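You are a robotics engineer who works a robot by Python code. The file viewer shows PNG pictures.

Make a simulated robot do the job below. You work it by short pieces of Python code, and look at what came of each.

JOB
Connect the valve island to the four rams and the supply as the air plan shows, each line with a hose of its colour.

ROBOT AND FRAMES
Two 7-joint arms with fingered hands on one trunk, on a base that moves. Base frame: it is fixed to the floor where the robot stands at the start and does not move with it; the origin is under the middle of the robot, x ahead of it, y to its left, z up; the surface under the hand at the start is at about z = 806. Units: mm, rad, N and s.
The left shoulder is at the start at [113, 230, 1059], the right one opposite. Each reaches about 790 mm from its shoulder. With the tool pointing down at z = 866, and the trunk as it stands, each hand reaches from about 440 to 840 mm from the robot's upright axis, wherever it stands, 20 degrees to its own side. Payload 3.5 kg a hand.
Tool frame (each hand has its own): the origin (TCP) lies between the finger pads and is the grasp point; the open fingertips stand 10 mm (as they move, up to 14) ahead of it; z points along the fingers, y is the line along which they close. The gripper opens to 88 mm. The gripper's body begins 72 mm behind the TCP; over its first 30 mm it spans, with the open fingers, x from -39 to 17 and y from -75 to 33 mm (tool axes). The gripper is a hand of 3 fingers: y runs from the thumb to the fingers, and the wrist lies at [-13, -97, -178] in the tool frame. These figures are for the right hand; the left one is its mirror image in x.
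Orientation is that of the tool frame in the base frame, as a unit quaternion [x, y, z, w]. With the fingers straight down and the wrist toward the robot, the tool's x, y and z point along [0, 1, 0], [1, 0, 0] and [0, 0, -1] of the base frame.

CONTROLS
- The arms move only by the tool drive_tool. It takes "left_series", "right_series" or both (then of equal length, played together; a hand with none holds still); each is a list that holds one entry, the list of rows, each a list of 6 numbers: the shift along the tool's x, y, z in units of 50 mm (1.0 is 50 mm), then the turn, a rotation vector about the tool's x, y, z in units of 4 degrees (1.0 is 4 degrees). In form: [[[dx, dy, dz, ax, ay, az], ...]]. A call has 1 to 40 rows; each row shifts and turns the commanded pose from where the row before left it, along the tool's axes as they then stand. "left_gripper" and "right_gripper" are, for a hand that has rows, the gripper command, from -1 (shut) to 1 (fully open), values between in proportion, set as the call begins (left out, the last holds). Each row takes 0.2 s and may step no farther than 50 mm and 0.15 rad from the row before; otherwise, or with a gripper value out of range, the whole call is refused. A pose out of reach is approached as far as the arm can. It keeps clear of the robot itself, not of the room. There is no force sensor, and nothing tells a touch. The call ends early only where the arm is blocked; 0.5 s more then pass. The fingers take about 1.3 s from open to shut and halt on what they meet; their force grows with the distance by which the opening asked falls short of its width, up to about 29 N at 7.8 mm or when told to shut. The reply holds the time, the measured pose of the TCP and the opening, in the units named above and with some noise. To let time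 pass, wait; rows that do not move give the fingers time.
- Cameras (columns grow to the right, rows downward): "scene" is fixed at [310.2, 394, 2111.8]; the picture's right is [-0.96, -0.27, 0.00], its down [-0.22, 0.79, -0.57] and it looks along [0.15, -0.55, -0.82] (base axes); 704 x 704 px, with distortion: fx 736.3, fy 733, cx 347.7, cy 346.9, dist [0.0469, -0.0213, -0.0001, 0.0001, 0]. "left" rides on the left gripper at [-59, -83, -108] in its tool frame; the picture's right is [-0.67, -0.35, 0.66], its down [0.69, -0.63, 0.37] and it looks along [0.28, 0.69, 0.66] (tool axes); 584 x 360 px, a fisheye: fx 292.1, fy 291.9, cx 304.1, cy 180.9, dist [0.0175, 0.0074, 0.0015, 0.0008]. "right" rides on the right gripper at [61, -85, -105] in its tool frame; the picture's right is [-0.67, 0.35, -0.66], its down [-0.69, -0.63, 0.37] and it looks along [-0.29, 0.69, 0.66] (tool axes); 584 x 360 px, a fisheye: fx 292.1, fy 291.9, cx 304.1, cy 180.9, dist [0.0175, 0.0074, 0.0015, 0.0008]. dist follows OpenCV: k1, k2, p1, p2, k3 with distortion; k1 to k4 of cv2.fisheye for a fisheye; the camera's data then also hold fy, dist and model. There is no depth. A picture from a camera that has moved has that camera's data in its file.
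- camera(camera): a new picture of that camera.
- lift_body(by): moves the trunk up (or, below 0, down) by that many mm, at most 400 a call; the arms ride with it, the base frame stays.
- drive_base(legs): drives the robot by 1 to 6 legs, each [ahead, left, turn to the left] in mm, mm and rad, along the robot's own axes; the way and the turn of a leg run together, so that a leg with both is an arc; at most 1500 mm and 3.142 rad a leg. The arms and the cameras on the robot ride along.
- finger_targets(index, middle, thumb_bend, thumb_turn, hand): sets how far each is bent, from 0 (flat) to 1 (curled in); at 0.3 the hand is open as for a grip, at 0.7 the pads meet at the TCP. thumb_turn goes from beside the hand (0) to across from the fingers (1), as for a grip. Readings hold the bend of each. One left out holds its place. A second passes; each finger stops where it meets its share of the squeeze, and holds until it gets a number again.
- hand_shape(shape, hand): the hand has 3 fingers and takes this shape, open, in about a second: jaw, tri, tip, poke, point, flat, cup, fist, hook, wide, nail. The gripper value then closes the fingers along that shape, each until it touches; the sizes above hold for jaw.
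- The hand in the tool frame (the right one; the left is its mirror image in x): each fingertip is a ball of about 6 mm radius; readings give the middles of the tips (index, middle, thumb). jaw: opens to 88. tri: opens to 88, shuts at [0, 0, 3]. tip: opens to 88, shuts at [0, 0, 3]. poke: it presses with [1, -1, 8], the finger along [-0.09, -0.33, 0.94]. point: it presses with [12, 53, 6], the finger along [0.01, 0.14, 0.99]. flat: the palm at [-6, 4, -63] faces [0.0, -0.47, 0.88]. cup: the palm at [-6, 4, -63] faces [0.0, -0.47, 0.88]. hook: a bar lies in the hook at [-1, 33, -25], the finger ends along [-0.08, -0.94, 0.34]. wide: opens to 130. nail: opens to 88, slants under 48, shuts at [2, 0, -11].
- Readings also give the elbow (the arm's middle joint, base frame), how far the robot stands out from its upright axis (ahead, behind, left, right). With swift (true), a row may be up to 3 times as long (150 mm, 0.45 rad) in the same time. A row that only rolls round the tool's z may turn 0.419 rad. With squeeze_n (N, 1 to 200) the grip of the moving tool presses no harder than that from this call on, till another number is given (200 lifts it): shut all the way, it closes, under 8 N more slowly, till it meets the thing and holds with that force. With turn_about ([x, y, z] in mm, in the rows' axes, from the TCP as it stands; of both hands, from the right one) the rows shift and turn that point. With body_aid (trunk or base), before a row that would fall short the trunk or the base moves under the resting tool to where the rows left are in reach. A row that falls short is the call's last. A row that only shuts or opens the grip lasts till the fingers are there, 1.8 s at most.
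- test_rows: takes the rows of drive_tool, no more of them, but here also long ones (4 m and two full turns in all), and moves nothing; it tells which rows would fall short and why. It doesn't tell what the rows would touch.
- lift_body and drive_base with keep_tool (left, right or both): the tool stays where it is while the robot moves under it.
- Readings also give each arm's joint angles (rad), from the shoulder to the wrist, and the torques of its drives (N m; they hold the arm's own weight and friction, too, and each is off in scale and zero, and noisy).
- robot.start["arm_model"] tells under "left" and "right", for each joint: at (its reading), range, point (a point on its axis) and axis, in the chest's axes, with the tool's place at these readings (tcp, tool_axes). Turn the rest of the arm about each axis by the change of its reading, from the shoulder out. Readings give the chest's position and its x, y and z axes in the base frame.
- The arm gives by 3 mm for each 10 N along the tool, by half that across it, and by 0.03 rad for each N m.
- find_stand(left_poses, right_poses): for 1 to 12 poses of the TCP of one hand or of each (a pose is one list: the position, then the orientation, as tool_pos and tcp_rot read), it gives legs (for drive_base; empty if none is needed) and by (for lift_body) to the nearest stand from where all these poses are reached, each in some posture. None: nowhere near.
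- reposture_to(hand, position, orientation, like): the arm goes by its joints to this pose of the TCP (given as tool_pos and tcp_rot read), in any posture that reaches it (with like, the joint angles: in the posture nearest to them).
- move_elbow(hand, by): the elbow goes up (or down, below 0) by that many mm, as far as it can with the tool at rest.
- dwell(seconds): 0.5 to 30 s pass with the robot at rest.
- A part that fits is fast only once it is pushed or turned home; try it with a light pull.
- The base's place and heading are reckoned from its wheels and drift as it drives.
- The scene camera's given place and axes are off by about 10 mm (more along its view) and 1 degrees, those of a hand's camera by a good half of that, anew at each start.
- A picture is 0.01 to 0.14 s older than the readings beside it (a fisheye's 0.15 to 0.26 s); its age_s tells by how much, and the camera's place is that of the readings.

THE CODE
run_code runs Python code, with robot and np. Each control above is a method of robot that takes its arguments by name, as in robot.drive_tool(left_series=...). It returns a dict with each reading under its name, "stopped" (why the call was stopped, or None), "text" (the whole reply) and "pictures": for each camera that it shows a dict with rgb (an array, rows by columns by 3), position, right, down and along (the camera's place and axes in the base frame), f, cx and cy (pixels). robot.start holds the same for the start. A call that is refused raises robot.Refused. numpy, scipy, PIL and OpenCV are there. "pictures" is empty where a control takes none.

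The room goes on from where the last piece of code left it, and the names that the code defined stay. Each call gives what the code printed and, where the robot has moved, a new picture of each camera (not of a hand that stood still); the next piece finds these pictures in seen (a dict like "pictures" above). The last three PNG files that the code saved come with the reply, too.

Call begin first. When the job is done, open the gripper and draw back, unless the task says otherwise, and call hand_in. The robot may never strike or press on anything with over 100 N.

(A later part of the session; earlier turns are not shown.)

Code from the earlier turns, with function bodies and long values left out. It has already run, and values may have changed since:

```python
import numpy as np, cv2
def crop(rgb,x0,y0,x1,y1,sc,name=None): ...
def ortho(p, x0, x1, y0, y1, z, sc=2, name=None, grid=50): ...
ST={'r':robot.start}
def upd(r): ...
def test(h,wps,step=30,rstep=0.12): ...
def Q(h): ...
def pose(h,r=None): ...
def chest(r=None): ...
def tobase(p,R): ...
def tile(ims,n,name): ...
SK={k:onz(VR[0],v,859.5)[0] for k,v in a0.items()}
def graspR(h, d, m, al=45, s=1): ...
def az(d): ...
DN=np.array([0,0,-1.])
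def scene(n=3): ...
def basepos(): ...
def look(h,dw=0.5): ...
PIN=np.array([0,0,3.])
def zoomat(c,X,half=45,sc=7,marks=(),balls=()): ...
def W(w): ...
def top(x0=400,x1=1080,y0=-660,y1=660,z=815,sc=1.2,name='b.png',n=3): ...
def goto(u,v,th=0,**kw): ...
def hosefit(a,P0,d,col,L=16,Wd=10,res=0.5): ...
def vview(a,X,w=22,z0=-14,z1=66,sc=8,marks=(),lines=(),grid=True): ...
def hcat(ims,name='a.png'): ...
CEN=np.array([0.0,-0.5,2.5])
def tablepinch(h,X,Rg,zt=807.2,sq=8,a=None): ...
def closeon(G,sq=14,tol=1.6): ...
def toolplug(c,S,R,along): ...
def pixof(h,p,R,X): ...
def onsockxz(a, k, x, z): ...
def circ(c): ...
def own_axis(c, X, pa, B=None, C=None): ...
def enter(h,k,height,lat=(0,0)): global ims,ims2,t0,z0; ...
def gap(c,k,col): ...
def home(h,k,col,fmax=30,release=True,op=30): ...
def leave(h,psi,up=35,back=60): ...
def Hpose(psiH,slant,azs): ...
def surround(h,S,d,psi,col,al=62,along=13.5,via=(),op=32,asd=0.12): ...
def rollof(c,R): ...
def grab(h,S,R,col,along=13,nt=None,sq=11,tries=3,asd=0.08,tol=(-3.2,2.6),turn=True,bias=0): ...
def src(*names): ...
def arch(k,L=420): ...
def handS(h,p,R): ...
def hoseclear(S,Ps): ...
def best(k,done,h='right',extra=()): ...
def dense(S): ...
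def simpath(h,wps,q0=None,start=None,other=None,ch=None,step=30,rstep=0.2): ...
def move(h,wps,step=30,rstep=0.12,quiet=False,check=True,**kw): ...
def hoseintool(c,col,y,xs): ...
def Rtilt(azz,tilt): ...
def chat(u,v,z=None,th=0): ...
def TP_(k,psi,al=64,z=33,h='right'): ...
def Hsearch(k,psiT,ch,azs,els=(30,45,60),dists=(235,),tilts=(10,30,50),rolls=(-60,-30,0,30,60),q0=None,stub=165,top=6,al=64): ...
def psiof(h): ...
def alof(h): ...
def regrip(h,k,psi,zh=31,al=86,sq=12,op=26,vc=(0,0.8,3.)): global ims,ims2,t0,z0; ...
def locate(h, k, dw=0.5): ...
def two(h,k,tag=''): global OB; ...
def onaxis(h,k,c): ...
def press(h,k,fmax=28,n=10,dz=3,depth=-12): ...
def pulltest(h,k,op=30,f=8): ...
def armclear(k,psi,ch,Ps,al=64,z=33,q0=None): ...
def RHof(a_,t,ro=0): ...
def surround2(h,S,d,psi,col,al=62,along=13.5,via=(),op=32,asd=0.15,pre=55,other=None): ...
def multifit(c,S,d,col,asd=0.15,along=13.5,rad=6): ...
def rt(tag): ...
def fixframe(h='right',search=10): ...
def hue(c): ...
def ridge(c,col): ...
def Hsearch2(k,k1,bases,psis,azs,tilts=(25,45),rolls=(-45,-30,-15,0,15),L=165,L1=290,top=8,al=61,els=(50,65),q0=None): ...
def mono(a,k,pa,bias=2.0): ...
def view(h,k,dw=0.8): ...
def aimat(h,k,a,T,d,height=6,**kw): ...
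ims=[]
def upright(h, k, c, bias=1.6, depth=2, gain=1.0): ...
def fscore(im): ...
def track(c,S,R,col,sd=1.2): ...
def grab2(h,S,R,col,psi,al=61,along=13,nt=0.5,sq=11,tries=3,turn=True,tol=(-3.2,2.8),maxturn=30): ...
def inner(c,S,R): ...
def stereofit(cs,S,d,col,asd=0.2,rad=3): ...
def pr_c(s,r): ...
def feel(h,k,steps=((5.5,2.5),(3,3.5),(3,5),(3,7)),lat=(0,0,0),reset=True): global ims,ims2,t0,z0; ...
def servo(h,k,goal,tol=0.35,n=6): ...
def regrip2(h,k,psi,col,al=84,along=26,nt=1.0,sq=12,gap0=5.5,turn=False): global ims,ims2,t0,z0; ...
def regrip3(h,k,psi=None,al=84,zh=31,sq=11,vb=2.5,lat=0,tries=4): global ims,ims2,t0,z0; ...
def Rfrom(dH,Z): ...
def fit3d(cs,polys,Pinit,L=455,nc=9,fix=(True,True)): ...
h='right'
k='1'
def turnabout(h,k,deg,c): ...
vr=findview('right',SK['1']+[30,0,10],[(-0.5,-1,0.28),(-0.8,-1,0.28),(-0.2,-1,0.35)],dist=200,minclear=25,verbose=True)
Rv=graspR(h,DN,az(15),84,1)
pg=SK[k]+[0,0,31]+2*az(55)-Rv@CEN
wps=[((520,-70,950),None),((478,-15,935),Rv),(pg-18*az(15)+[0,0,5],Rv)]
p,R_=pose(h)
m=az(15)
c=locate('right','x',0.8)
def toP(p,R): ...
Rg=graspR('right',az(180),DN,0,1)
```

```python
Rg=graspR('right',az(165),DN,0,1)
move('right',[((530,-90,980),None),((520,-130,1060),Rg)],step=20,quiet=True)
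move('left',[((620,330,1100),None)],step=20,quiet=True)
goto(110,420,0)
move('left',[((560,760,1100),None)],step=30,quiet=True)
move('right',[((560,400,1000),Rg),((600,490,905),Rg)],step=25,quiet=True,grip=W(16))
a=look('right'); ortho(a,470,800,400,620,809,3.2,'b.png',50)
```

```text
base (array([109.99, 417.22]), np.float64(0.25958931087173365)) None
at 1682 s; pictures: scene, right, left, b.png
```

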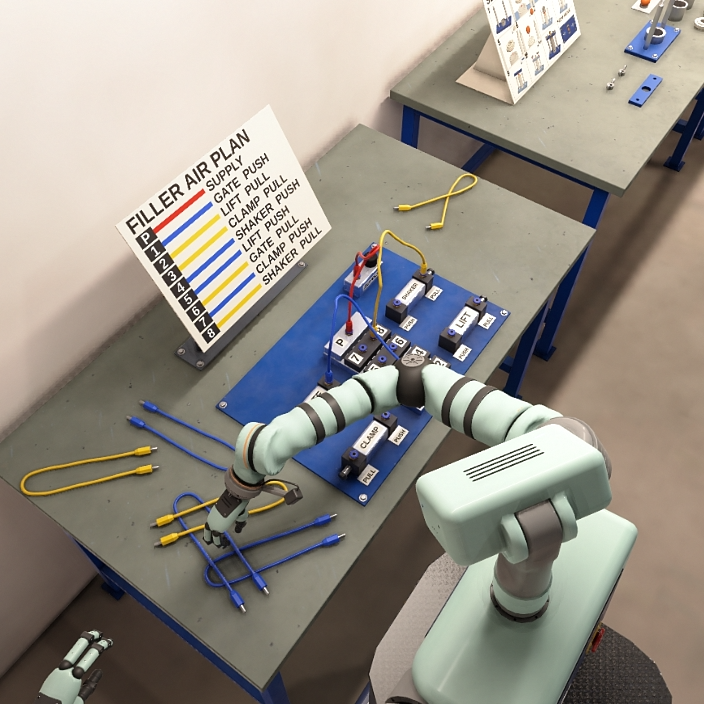

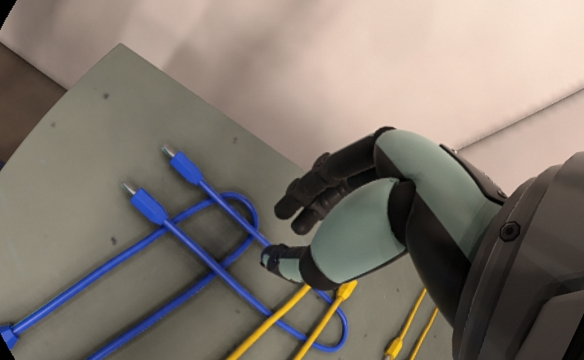

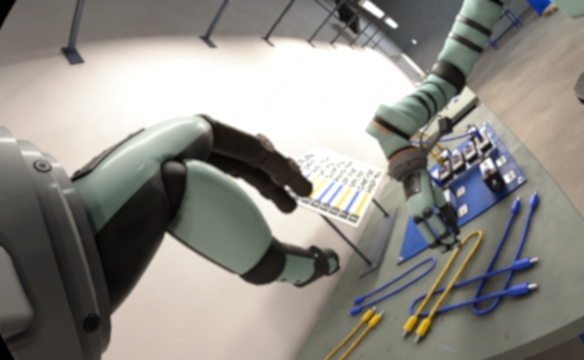

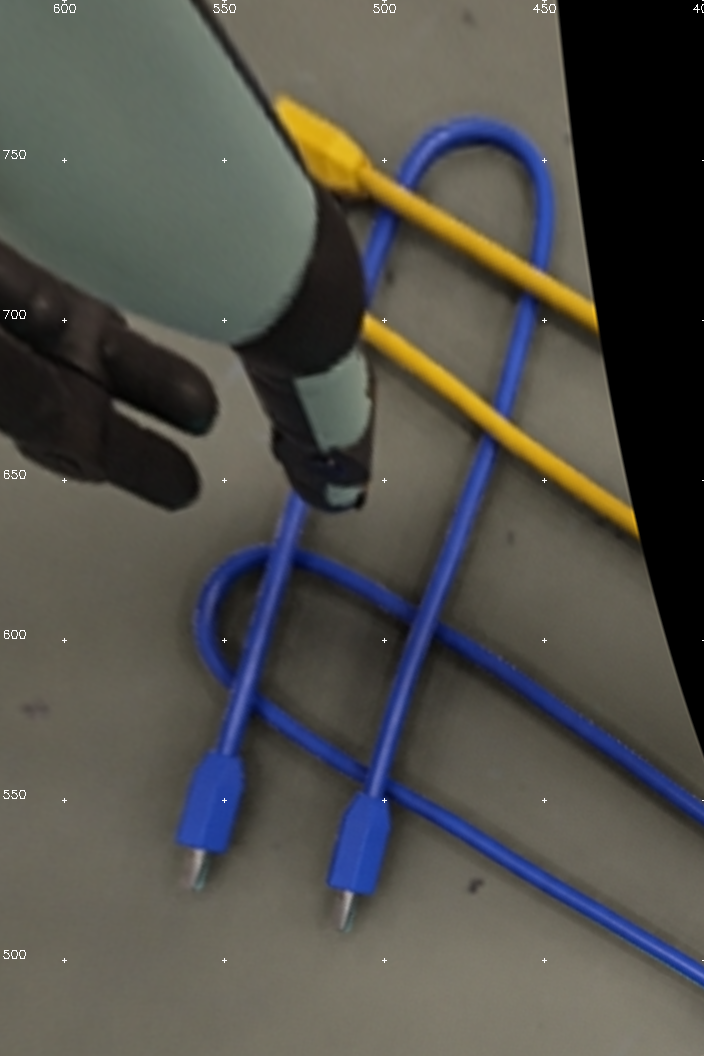

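```python
import inspect
import os,glob,re
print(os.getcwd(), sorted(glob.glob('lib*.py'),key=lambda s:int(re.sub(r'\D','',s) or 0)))
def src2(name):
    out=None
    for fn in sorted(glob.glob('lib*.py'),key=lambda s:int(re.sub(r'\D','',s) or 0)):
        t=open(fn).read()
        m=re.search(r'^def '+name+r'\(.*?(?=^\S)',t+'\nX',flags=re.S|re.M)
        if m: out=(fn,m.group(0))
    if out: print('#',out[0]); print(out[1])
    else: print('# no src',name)
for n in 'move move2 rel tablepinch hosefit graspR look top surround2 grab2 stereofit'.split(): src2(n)
```

```text
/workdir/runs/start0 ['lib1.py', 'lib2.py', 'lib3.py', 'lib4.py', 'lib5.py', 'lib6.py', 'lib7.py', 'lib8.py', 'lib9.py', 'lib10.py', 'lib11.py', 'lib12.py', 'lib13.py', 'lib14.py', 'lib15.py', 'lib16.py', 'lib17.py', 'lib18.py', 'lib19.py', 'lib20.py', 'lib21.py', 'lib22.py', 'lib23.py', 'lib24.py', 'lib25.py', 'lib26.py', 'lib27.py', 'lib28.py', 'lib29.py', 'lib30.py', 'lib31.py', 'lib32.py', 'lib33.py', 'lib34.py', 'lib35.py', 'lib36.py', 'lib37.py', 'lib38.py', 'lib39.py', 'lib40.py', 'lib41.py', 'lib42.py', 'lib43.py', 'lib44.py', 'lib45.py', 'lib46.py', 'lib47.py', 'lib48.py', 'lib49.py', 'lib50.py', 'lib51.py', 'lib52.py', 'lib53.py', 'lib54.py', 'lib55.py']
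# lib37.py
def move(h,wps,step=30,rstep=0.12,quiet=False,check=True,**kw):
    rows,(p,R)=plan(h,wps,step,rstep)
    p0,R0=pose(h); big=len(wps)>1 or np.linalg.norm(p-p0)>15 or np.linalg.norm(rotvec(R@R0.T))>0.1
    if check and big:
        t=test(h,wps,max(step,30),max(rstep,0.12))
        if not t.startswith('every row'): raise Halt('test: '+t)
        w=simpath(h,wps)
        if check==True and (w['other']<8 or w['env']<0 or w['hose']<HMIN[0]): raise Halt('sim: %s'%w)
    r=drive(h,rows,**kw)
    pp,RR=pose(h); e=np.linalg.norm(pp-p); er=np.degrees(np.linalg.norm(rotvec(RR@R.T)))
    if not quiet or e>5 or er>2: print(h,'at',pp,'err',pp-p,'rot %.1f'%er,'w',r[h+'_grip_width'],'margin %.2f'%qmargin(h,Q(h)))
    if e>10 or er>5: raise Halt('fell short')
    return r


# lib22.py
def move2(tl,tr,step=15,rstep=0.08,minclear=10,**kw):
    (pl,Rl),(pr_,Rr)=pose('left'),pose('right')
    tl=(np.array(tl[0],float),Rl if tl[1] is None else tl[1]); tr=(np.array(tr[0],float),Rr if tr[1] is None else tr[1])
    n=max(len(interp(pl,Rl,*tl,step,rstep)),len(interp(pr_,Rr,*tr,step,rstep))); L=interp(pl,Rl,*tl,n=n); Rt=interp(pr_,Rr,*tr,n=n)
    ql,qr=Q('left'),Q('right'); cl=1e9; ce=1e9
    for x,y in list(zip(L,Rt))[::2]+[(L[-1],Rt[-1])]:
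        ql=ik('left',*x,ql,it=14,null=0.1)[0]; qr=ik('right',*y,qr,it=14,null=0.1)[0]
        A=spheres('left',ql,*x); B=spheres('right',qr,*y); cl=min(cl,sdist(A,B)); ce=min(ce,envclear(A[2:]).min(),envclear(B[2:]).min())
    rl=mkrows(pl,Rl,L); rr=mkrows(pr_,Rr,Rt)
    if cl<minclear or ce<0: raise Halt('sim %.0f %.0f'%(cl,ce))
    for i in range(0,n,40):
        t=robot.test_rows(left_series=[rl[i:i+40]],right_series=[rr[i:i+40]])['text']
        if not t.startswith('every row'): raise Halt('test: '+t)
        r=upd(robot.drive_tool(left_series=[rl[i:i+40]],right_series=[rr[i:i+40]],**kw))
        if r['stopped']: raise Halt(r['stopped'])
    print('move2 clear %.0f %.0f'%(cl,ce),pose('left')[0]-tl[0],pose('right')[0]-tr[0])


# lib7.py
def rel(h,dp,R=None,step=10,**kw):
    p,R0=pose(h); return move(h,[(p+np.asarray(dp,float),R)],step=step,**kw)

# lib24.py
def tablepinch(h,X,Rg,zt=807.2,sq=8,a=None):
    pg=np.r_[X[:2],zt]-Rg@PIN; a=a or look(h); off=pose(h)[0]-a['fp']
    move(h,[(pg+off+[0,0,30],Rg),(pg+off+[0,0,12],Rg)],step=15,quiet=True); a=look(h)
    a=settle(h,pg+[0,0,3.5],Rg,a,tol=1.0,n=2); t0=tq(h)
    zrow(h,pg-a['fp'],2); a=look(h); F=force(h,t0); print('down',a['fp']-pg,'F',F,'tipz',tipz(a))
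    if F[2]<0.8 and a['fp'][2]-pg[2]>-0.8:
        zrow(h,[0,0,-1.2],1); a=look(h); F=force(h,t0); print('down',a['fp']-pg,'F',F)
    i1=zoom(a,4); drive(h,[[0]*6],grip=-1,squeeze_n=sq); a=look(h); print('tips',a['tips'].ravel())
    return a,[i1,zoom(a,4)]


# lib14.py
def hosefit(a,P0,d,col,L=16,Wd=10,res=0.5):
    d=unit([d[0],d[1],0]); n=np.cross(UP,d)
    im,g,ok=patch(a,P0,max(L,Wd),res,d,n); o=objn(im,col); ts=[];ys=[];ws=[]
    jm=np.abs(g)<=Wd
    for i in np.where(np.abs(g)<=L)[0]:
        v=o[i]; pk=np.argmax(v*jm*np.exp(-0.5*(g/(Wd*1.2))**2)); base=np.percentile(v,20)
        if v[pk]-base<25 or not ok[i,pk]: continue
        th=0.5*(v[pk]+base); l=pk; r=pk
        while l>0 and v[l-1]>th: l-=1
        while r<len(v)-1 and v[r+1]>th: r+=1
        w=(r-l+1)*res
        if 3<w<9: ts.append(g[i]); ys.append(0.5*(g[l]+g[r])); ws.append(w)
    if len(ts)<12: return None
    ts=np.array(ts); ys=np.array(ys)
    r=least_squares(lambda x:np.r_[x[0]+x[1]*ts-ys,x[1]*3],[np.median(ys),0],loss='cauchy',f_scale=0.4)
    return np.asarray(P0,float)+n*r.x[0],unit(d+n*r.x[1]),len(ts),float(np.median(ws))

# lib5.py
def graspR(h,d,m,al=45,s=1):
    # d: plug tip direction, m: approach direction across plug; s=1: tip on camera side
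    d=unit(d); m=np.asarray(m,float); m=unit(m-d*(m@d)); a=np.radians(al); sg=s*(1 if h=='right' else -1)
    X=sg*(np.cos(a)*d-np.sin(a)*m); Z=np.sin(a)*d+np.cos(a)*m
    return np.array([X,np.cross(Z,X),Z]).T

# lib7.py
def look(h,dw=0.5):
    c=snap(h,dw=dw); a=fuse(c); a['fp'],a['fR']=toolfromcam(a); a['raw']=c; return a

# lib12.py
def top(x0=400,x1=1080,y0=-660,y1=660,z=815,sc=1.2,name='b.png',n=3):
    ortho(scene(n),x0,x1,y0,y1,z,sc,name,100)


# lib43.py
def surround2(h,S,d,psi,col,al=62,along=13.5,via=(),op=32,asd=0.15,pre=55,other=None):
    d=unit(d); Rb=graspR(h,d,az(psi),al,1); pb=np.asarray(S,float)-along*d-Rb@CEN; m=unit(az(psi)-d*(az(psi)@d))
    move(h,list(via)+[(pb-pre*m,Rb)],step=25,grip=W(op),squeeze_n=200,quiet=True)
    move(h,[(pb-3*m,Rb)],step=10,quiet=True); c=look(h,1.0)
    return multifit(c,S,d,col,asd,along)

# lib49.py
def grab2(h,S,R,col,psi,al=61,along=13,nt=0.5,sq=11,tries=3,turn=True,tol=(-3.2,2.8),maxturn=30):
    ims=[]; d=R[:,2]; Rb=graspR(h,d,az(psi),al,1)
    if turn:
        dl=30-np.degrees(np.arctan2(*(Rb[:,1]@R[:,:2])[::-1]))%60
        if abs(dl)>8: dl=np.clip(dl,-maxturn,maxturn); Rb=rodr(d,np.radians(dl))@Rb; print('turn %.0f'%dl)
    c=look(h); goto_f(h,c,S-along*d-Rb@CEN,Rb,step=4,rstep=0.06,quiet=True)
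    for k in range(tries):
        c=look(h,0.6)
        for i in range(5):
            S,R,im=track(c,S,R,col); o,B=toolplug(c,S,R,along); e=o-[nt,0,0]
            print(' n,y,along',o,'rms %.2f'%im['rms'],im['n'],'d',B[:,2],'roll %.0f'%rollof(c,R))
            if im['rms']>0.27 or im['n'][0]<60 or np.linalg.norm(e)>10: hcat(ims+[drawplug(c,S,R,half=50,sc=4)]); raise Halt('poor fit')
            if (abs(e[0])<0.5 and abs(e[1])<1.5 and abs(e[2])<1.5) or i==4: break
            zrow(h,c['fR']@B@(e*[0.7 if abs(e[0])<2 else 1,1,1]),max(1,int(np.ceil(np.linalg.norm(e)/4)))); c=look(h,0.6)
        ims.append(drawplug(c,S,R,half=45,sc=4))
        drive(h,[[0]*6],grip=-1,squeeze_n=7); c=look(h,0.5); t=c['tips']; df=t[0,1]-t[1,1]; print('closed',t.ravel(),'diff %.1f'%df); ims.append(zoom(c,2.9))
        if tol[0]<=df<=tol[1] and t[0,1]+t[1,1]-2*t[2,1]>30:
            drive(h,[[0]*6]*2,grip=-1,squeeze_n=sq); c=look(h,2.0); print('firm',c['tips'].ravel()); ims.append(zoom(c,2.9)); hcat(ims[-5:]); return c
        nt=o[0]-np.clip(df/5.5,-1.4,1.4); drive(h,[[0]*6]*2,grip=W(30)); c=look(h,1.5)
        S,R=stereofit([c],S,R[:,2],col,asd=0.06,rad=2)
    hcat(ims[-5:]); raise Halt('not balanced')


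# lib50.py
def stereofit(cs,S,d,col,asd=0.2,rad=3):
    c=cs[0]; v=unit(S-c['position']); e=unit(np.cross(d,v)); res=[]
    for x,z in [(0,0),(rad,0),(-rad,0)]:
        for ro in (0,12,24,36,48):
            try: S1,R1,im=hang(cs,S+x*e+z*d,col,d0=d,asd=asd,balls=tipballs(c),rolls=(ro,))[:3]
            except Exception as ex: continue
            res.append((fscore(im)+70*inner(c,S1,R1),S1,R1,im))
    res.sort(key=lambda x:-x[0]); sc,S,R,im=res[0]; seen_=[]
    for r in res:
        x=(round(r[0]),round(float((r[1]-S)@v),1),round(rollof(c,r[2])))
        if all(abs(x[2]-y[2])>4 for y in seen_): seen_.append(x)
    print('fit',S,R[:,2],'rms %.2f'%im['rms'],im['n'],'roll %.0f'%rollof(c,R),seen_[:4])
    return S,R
at 1682 s; pictures: none, as the robot has not moved
```

```python
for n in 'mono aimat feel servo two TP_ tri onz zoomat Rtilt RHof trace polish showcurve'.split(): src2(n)
a=look('right'); from PIL import Image
Image.fromarray(cv2.resize(a['rgb'],None,fx=2,fy=2,interpolation=cv2.INTER_CUBIC)).save('a.png')
top(400,1100,250,660,812,1.8,'b.png')
print(pose('right'),pose('left'),basepos())
```

```text
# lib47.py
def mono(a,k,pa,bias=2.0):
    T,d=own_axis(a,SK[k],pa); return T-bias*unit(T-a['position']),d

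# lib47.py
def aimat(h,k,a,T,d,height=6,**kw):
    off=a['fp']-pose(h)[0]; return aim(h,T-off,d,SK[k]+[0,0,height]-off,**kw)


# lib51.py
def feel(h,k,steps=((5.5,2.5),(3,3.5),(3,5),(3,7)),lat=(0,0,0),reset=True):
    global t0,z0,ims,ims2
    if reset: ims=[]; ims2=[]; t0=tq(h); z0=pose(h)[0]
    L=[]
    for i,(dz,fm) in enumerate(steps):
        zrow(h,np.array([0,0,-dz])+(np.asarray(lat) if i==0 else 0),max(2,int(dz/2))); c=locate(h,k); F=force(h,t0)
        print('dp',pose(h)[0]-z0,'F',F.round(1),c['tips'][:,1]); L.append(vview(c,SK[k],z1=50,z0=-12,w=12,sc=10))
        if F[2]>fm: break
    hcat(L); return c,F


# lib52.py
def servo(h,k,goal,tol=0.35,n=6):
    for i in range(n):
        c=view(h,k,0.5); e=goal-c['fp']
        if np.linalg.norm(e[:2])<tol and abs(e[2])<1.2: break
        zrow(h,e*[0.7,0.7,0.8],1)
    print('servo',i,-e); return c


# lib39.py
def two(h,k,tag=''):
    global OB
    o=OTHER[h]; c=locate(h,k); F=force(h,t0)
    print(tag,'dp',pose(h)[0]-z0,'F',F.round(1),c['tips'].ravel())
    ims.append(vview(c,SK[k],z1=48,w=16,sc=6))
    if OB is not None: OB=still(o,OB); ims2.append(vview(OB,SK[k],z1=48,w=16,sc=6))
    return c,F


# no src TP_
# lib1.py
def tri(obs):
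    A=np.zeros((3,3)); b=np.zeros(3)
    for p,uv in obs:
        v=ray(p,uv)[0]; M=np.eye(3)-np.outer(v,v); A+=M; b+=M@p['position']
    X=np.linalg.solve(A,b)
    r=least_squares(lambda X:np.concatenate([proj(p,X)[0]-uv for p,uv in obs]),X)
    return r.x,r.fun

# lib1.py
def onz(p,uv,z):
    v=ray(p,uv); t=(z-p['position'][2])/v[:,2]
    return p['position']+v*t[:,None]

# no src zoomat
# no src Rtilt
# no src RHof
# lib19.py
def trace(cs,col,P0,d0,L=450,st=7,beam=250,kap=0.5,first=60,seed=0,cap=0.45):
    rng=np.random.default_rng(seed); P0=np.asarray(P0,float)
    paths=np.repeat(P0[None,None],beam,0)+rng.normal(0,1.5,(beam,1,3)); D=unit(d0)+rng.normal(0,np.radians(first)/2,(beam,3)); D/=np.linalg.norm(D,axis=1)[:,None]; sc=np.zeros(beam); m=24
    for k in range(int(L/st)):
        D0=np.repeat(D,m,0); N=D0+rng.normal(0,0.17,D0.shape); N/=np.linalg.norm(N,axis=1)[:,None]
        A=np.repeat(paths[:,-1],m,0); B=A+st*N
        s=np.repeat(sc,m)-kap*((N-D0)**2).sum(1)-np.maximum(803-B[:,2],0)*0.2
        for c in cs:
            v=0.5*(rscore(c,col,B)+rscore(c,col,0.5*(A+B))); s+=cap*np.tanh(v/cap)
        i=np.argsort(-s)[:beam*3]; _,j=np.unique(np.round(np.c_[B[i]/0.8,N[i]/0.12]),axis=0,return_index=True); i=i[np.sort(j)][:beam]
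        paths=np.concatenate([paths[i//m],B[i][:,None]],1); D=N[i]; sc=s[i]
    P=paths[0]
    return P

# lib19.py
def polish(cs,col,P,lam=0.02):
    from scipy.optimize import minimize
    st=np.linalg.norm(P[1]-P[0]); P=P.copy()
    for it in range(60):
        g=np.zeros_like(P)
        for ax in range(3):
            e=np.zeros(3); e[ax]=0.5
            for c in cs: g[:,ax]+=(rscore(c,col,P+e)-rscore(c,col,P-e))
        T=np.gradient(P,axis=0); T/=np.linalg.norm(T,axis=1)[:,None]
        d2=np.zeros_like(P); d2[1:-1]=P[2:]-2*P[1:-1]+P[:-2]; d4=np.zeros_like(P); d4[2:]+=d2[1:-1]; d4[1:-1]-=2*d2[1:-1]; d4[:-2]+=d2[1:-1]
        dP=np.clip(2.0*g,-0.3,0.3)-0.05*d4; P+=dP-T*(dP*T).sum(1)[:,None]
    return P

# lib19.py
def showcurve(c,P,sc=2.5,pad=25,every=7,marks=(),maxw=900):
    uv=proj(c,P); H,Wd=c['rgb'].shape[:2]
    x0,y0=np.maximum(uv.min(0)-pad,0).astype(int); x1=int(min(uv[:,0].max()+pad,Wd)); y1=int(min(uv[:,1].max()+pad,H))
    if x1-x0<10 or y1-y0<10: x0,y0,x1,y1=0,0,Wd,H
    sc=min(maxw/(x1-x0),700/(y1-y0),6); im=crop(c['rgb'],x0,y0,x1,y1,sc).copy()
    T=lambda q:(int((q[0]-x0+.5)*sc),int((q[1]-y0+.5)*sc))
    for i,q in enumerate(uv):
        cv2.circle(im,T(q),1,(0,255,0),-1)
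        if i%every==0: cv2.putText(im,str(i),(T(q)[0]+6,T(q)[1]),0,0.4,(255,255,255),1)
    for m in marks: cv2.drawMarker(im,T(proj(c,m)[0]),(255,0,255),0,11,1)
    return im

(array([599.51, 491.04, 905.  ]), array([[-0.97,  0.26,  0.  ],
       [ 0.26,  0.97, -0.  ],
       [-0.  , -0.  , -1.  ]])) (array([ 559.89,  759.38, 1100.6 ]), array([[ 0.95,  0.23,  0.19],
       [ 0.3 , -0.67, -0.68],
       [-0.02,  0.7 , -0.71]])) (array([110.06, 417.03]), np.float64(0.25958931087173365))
at 1683 s; pictures: scene, a.png, b.png
```

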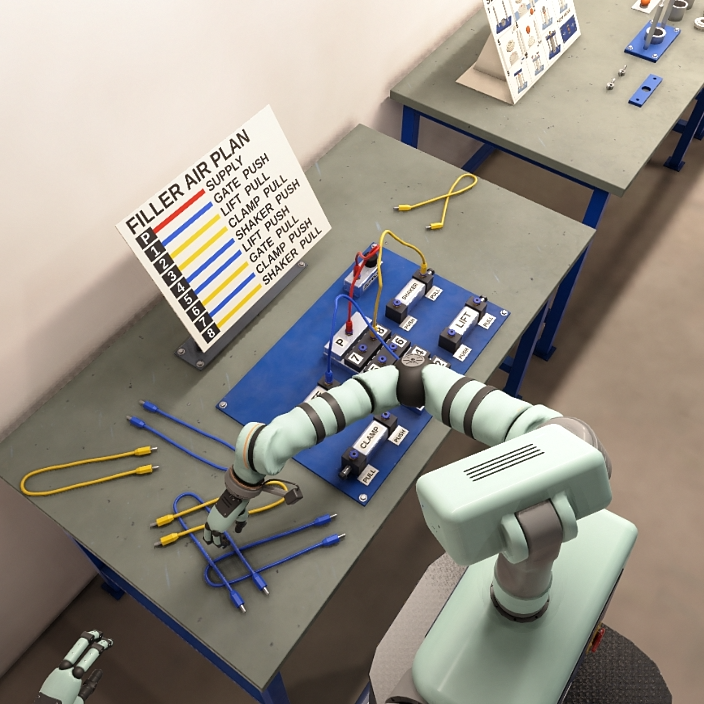

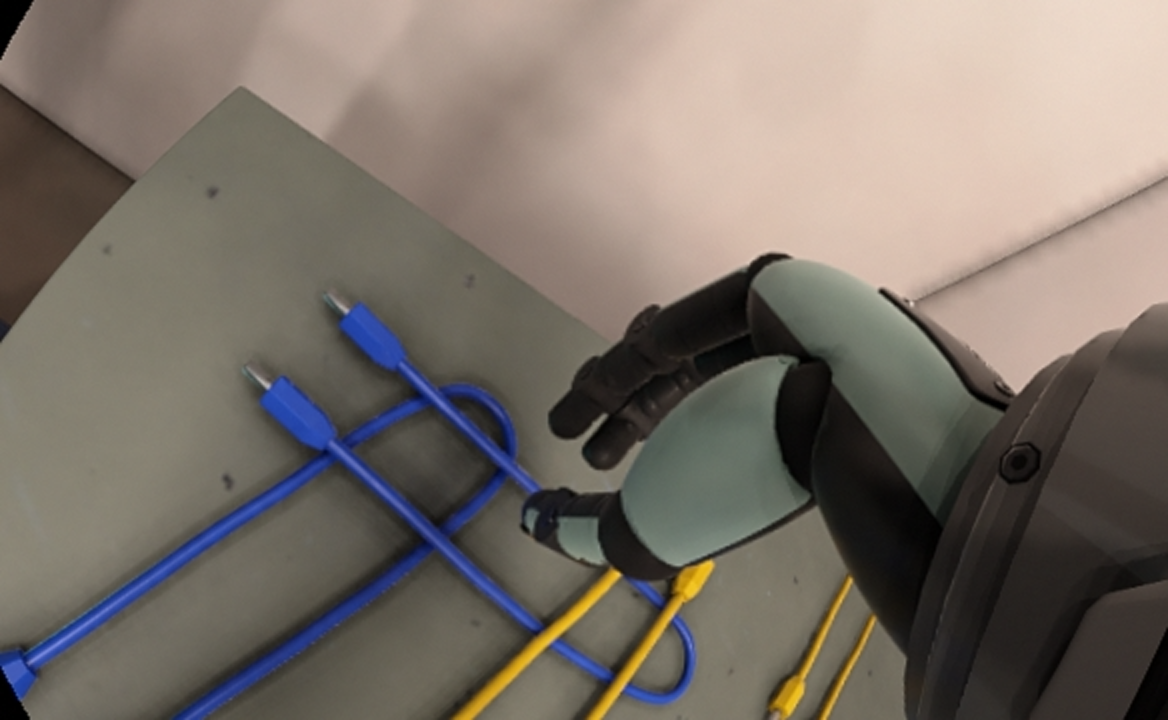

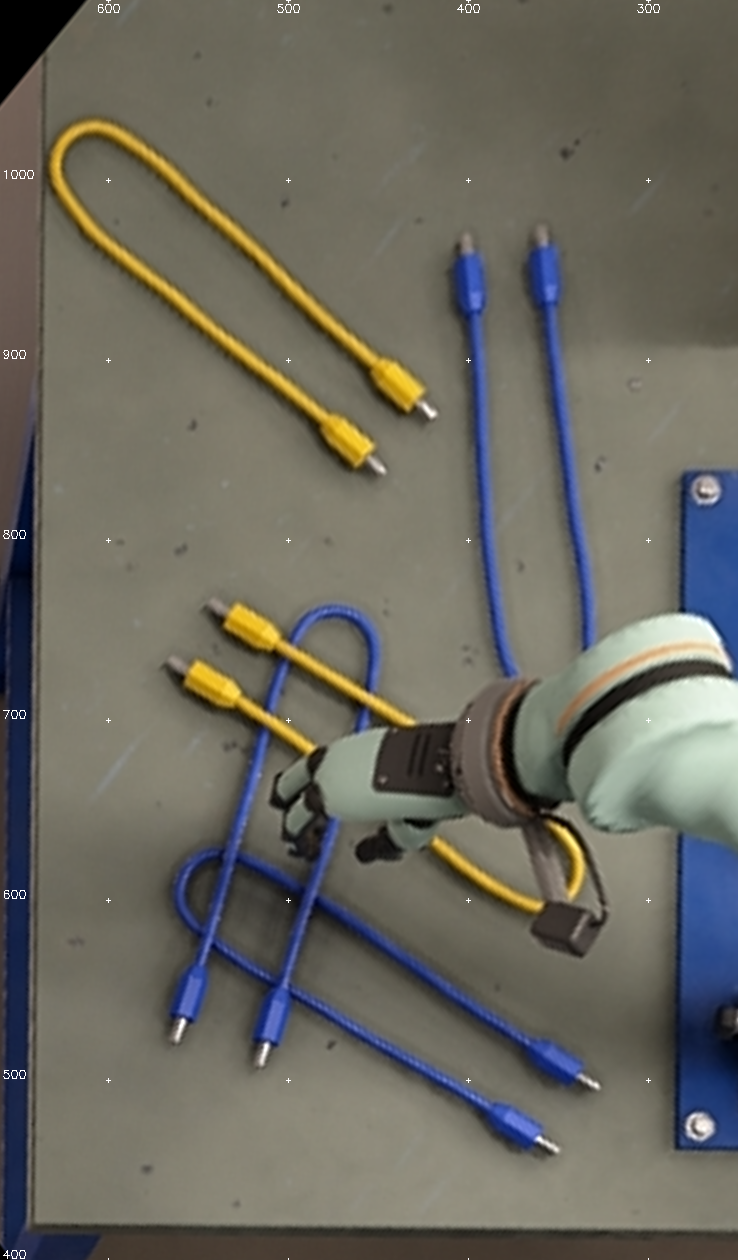

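```python
h='right'
a=look(h)
r=hosefit(a,np.array([581,494,810.]),az(165),'b',L=12); print(r)
X=r[0]; d=r[1]
Rg=graspR(h,d,DN,0,1)
move(h,[(np.r_[X[:2],860]-Rg@PIN*[1,1,0],Rg)],step=15,grip=W(18),squeeze_n=200)
a=look(h); r=hosefit(a,X,d,'b',L=12); print(r)
hcat([zoomat(a,X,60,6,marks=[X,r[0]])])
```

```text
(array([581.21, 494.79, 810.  ]), array([-0.96,  0.29,  0.  ]), 49, 6.5)
right at [578.95 494.74 860.3 ] err [-2.27 -0.06  0.3 ] rot 0.5 w 18.7 margin 0.85
(array([580.97, 493.97, 810.  ]), array([-0.96,  0.3 ,  0.  ]), 49, 6.5)
at 1685 s; pictures: scene, right, a.png
```

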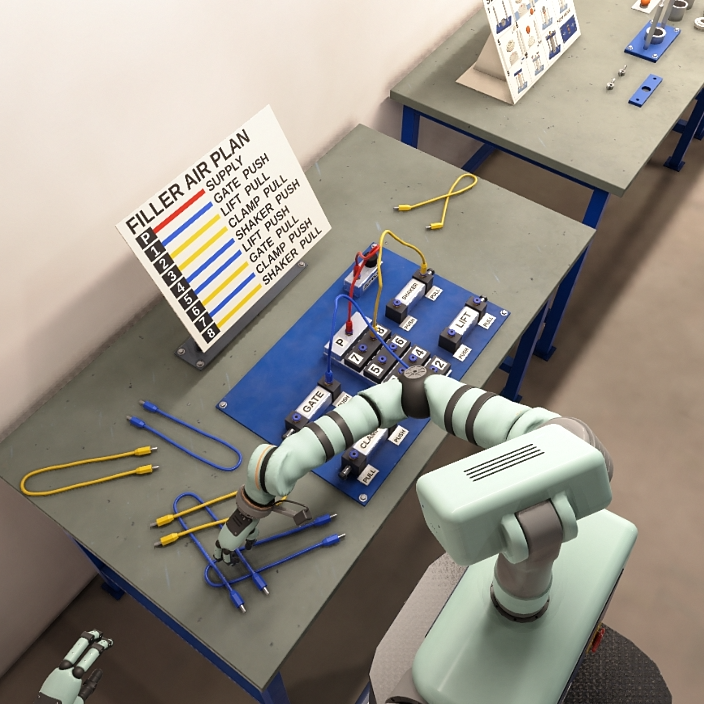

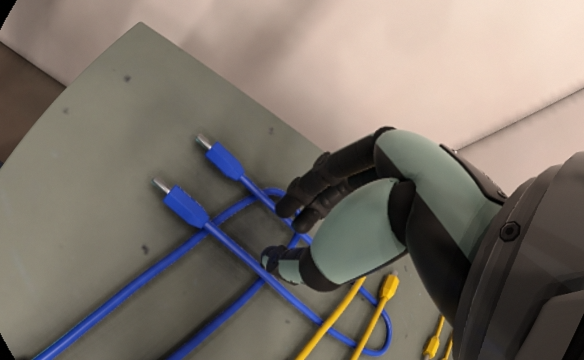

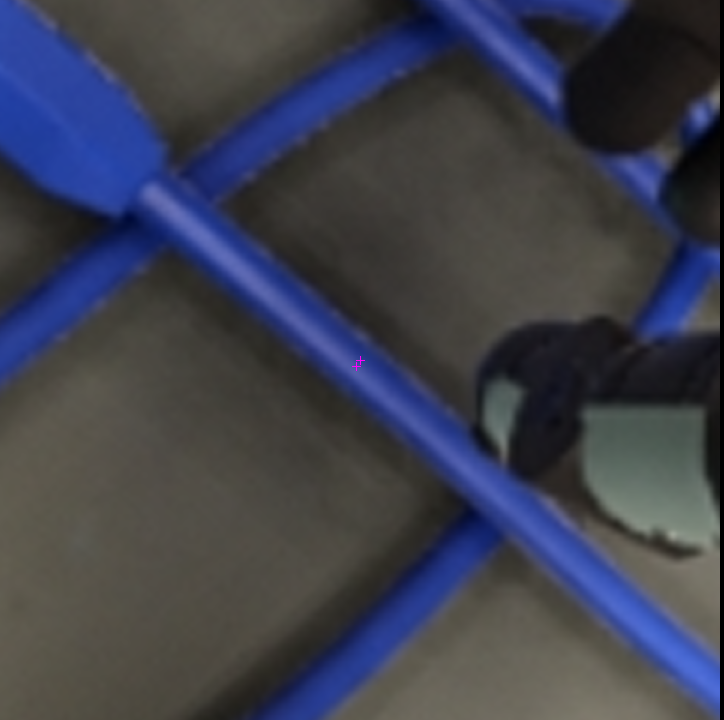

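```python
X=np.array([581,494.3,810.])
a,ii=tablepinch(h,X,Rg); hcat(ii)
```

```text
down [-0.49  0.01 -0.39] F [ 0.33 -0.13  0.86] tipz [805.96 806.79 807.79]
tips [ 9.2  2.   3.6 -6.   5.   5.1  0.5 -8.6  5.2]
at 1692 s; pictures: scene, right, a.png
```

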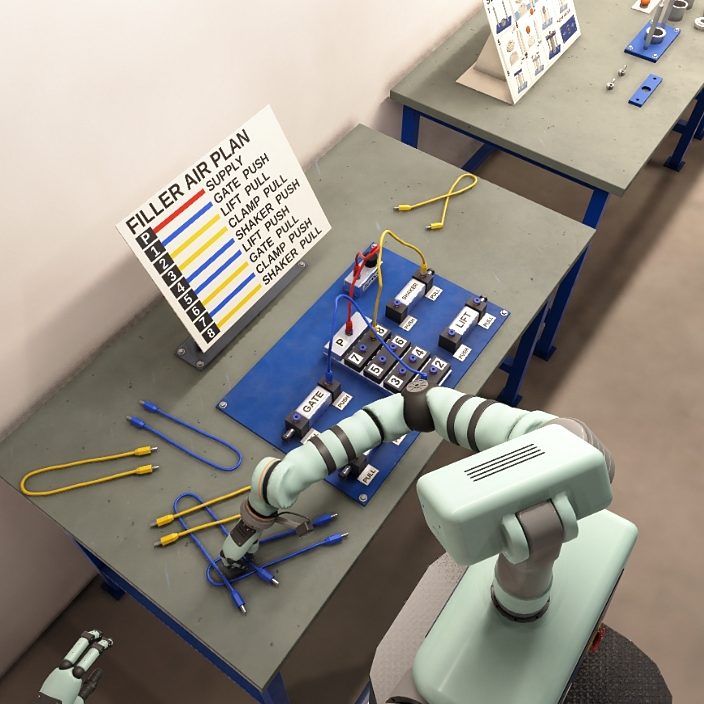

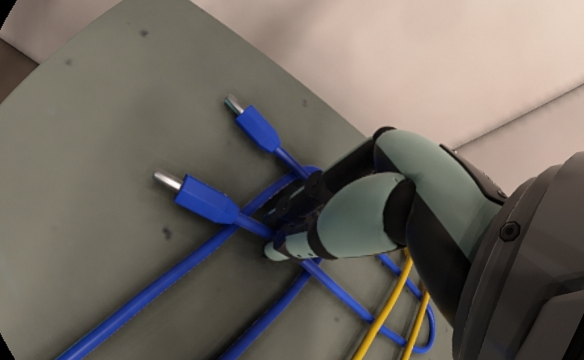

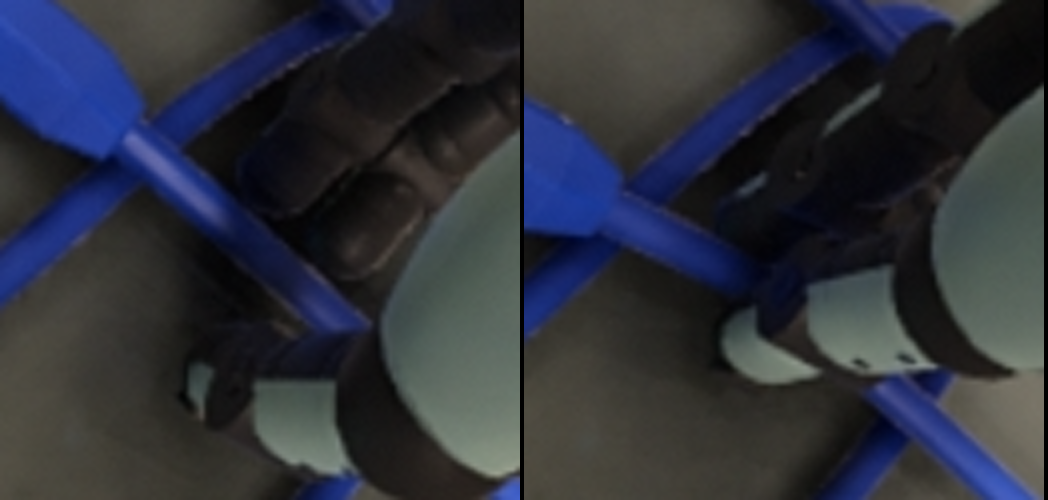

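```python
p,R=pose(h)
move(h,[(p+[0,0,20],R)],step=6,quiet=True)
move(h,[(p+[0,0,45]+45*az(175),R),(p+[0,0,80]+85*az(180),R)],step=8)
a=look(h); print(a['tips'].ravel()); top(400,900,250,660,812,1.8,'b.png')
```

```text
right at [494.51 494.4  890.1 ] err [-1.08 -0.51 -0.6 ] rot 0.2 w 0.0 margin 0.56
[ 9.2  2.   3.6 -6.   5.   5.1  0.5 -8.6  5.2]
at 1697 s; pictures: scene, right, b.png
```

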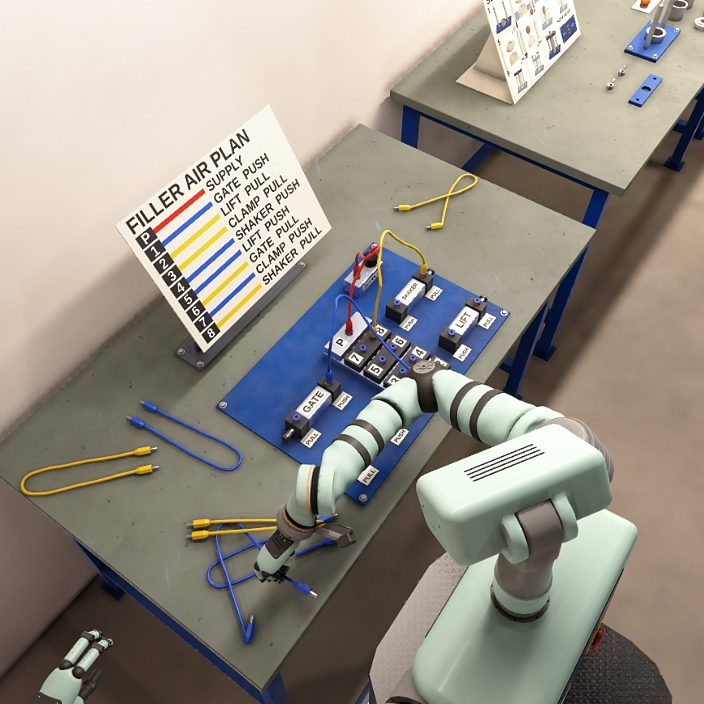

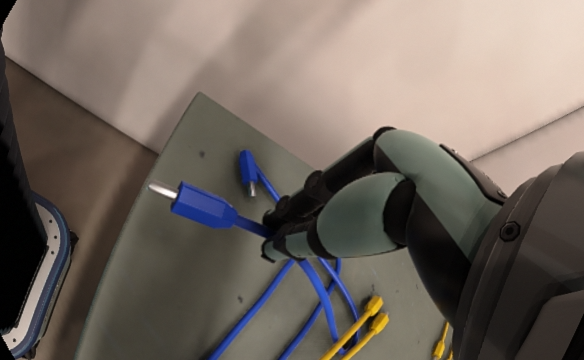

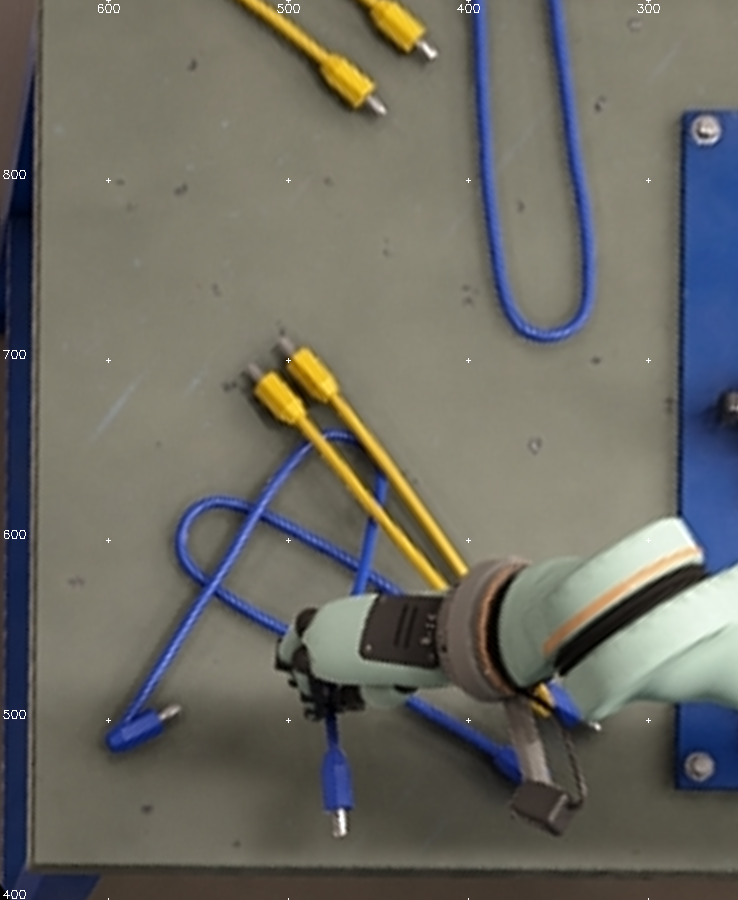

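```python
p,R=pose(h)
move(h,[(p+[10,0,50],R),(p+[30,0,110],R)],step=8)
a=look(h); print(a['tips'].ravel()); top(400,900,250,660,812,1.8,'b.png')
print(Rtilt(165,0),Rtilt(165,40))
```

```text
right at [ 525.46  494.34 1000.3 ] err [ 0.82 -0.    0.3 ] rot 0.0 w 0.0 margin 0.61
[ 9.2  2.   3.6 -6.   5.   5.1  0.5 -8.6  5.2]
[[-0.97  0.26  0.  ]
 [ 0.26  0.97  0.  ]
 [ 0.    0.   -1.  ]] [[-0.74  0.26 -0.62]
 [ 0.2   0.97  0.17]
 [ 0.64  0.   -0.77]]
at 1701 s; pictures: scene, right, b.png
```

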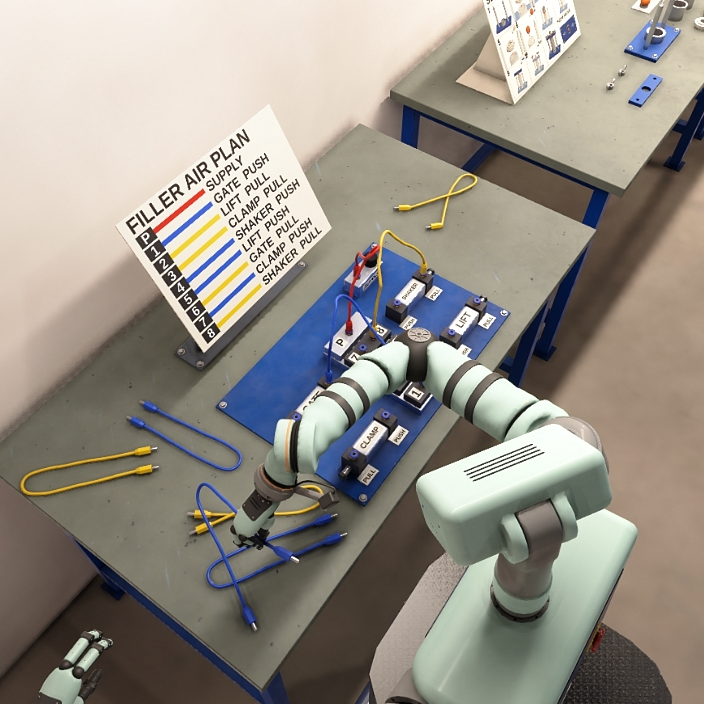

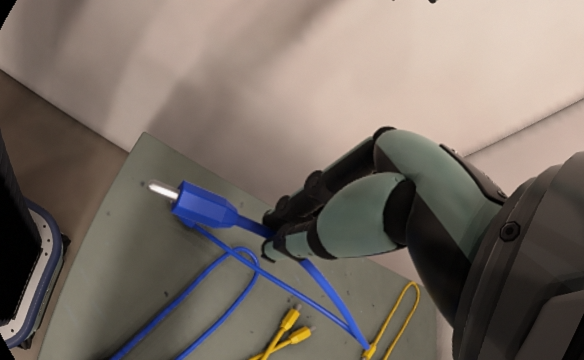

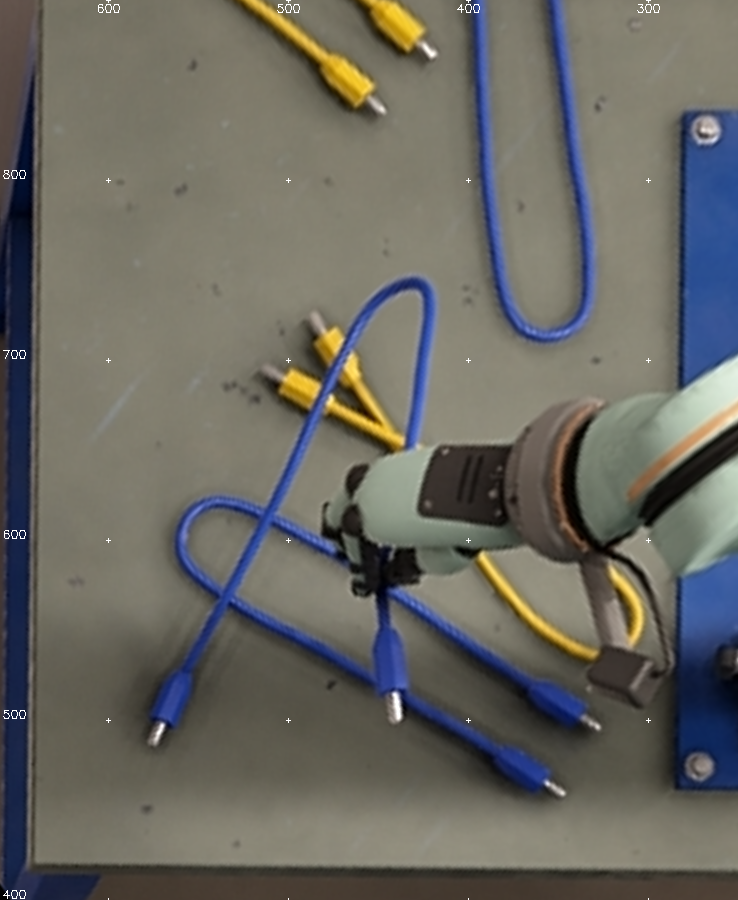

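```python
p,R=pose(h)
print(pose('left')[0], Q('right'), chest()[0])
wps=[(np.array([540,490,1080.]),Rtilt(165,15)),(np.array([560,470,1170.]),Rtilt(165,30)),(np.array([570,450,1240.]),Rtilt(165,40))]
print(simpath(h,wps), test(h,wps))
move(h,wps,step=10,rstep=0.05)
a=look(h,1.0); print(a['tips'].ravel())
```

```text
[ 559.89  759.38 1100.6 ] [ 1.41  0.57 -1.    1.9   1.67 -1.41  0.69] [ 122.67  417.54 1155.3 ]
{'err': 0.0, 'margin': 0.11, 'env': 191.57, 'other': 200.17, 'hose': 170.08, 'q': array([ 1.71,  0.46, -0.53,  1.03,  2.76, -2.13,  0.83])} every row is in reach
right fingertips at the last pose, as now bent (base frame): [[580.0, -37.0, 1242.0], [590.0, -41.0, 1232.0], [578.0, -49.0, 1237.0]]
right at [ 570.38  449.02 1240.3 ] err [ 0.38 -0.98  0.3 ] rot 0.2 w 0.0 margin 0.05
[ 9.2  2.   3.6 -6.   5.   5.1  0.5 -8.6  5.2]
at 1709 s; pictures: scene, right
```

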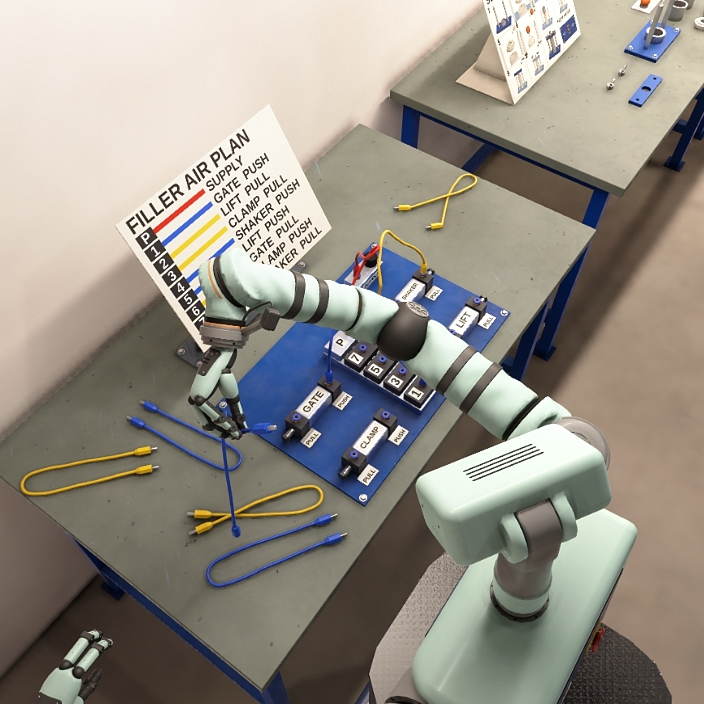

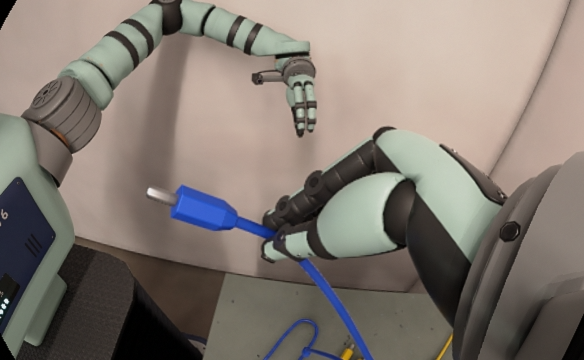

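```python
upd(robot.dwell(seconds=2)); b=look('left',0.5); s=scene(1)
Image.fromarray(cv2.resize(b['rgb'],None,fx=2,fy=2,interpolation=cv2.INTER_CUBIC)).save('a.png')
crop(s['rgb'],170,380,310,560,6,'b.png'); print(b['position'],pose('left'))
```

```text
[ 461.29  876.15 1114.88] (array([ 559.89,  759.38, 1100.6 ]), array([[ 0.95,  0.23,  0.19],
       [ 0.3 , -0.67, -0.68],
       [-0.02,  0.7 , -0.71]]))
at 1711 s; pictures: scene, a.png, b.png
```

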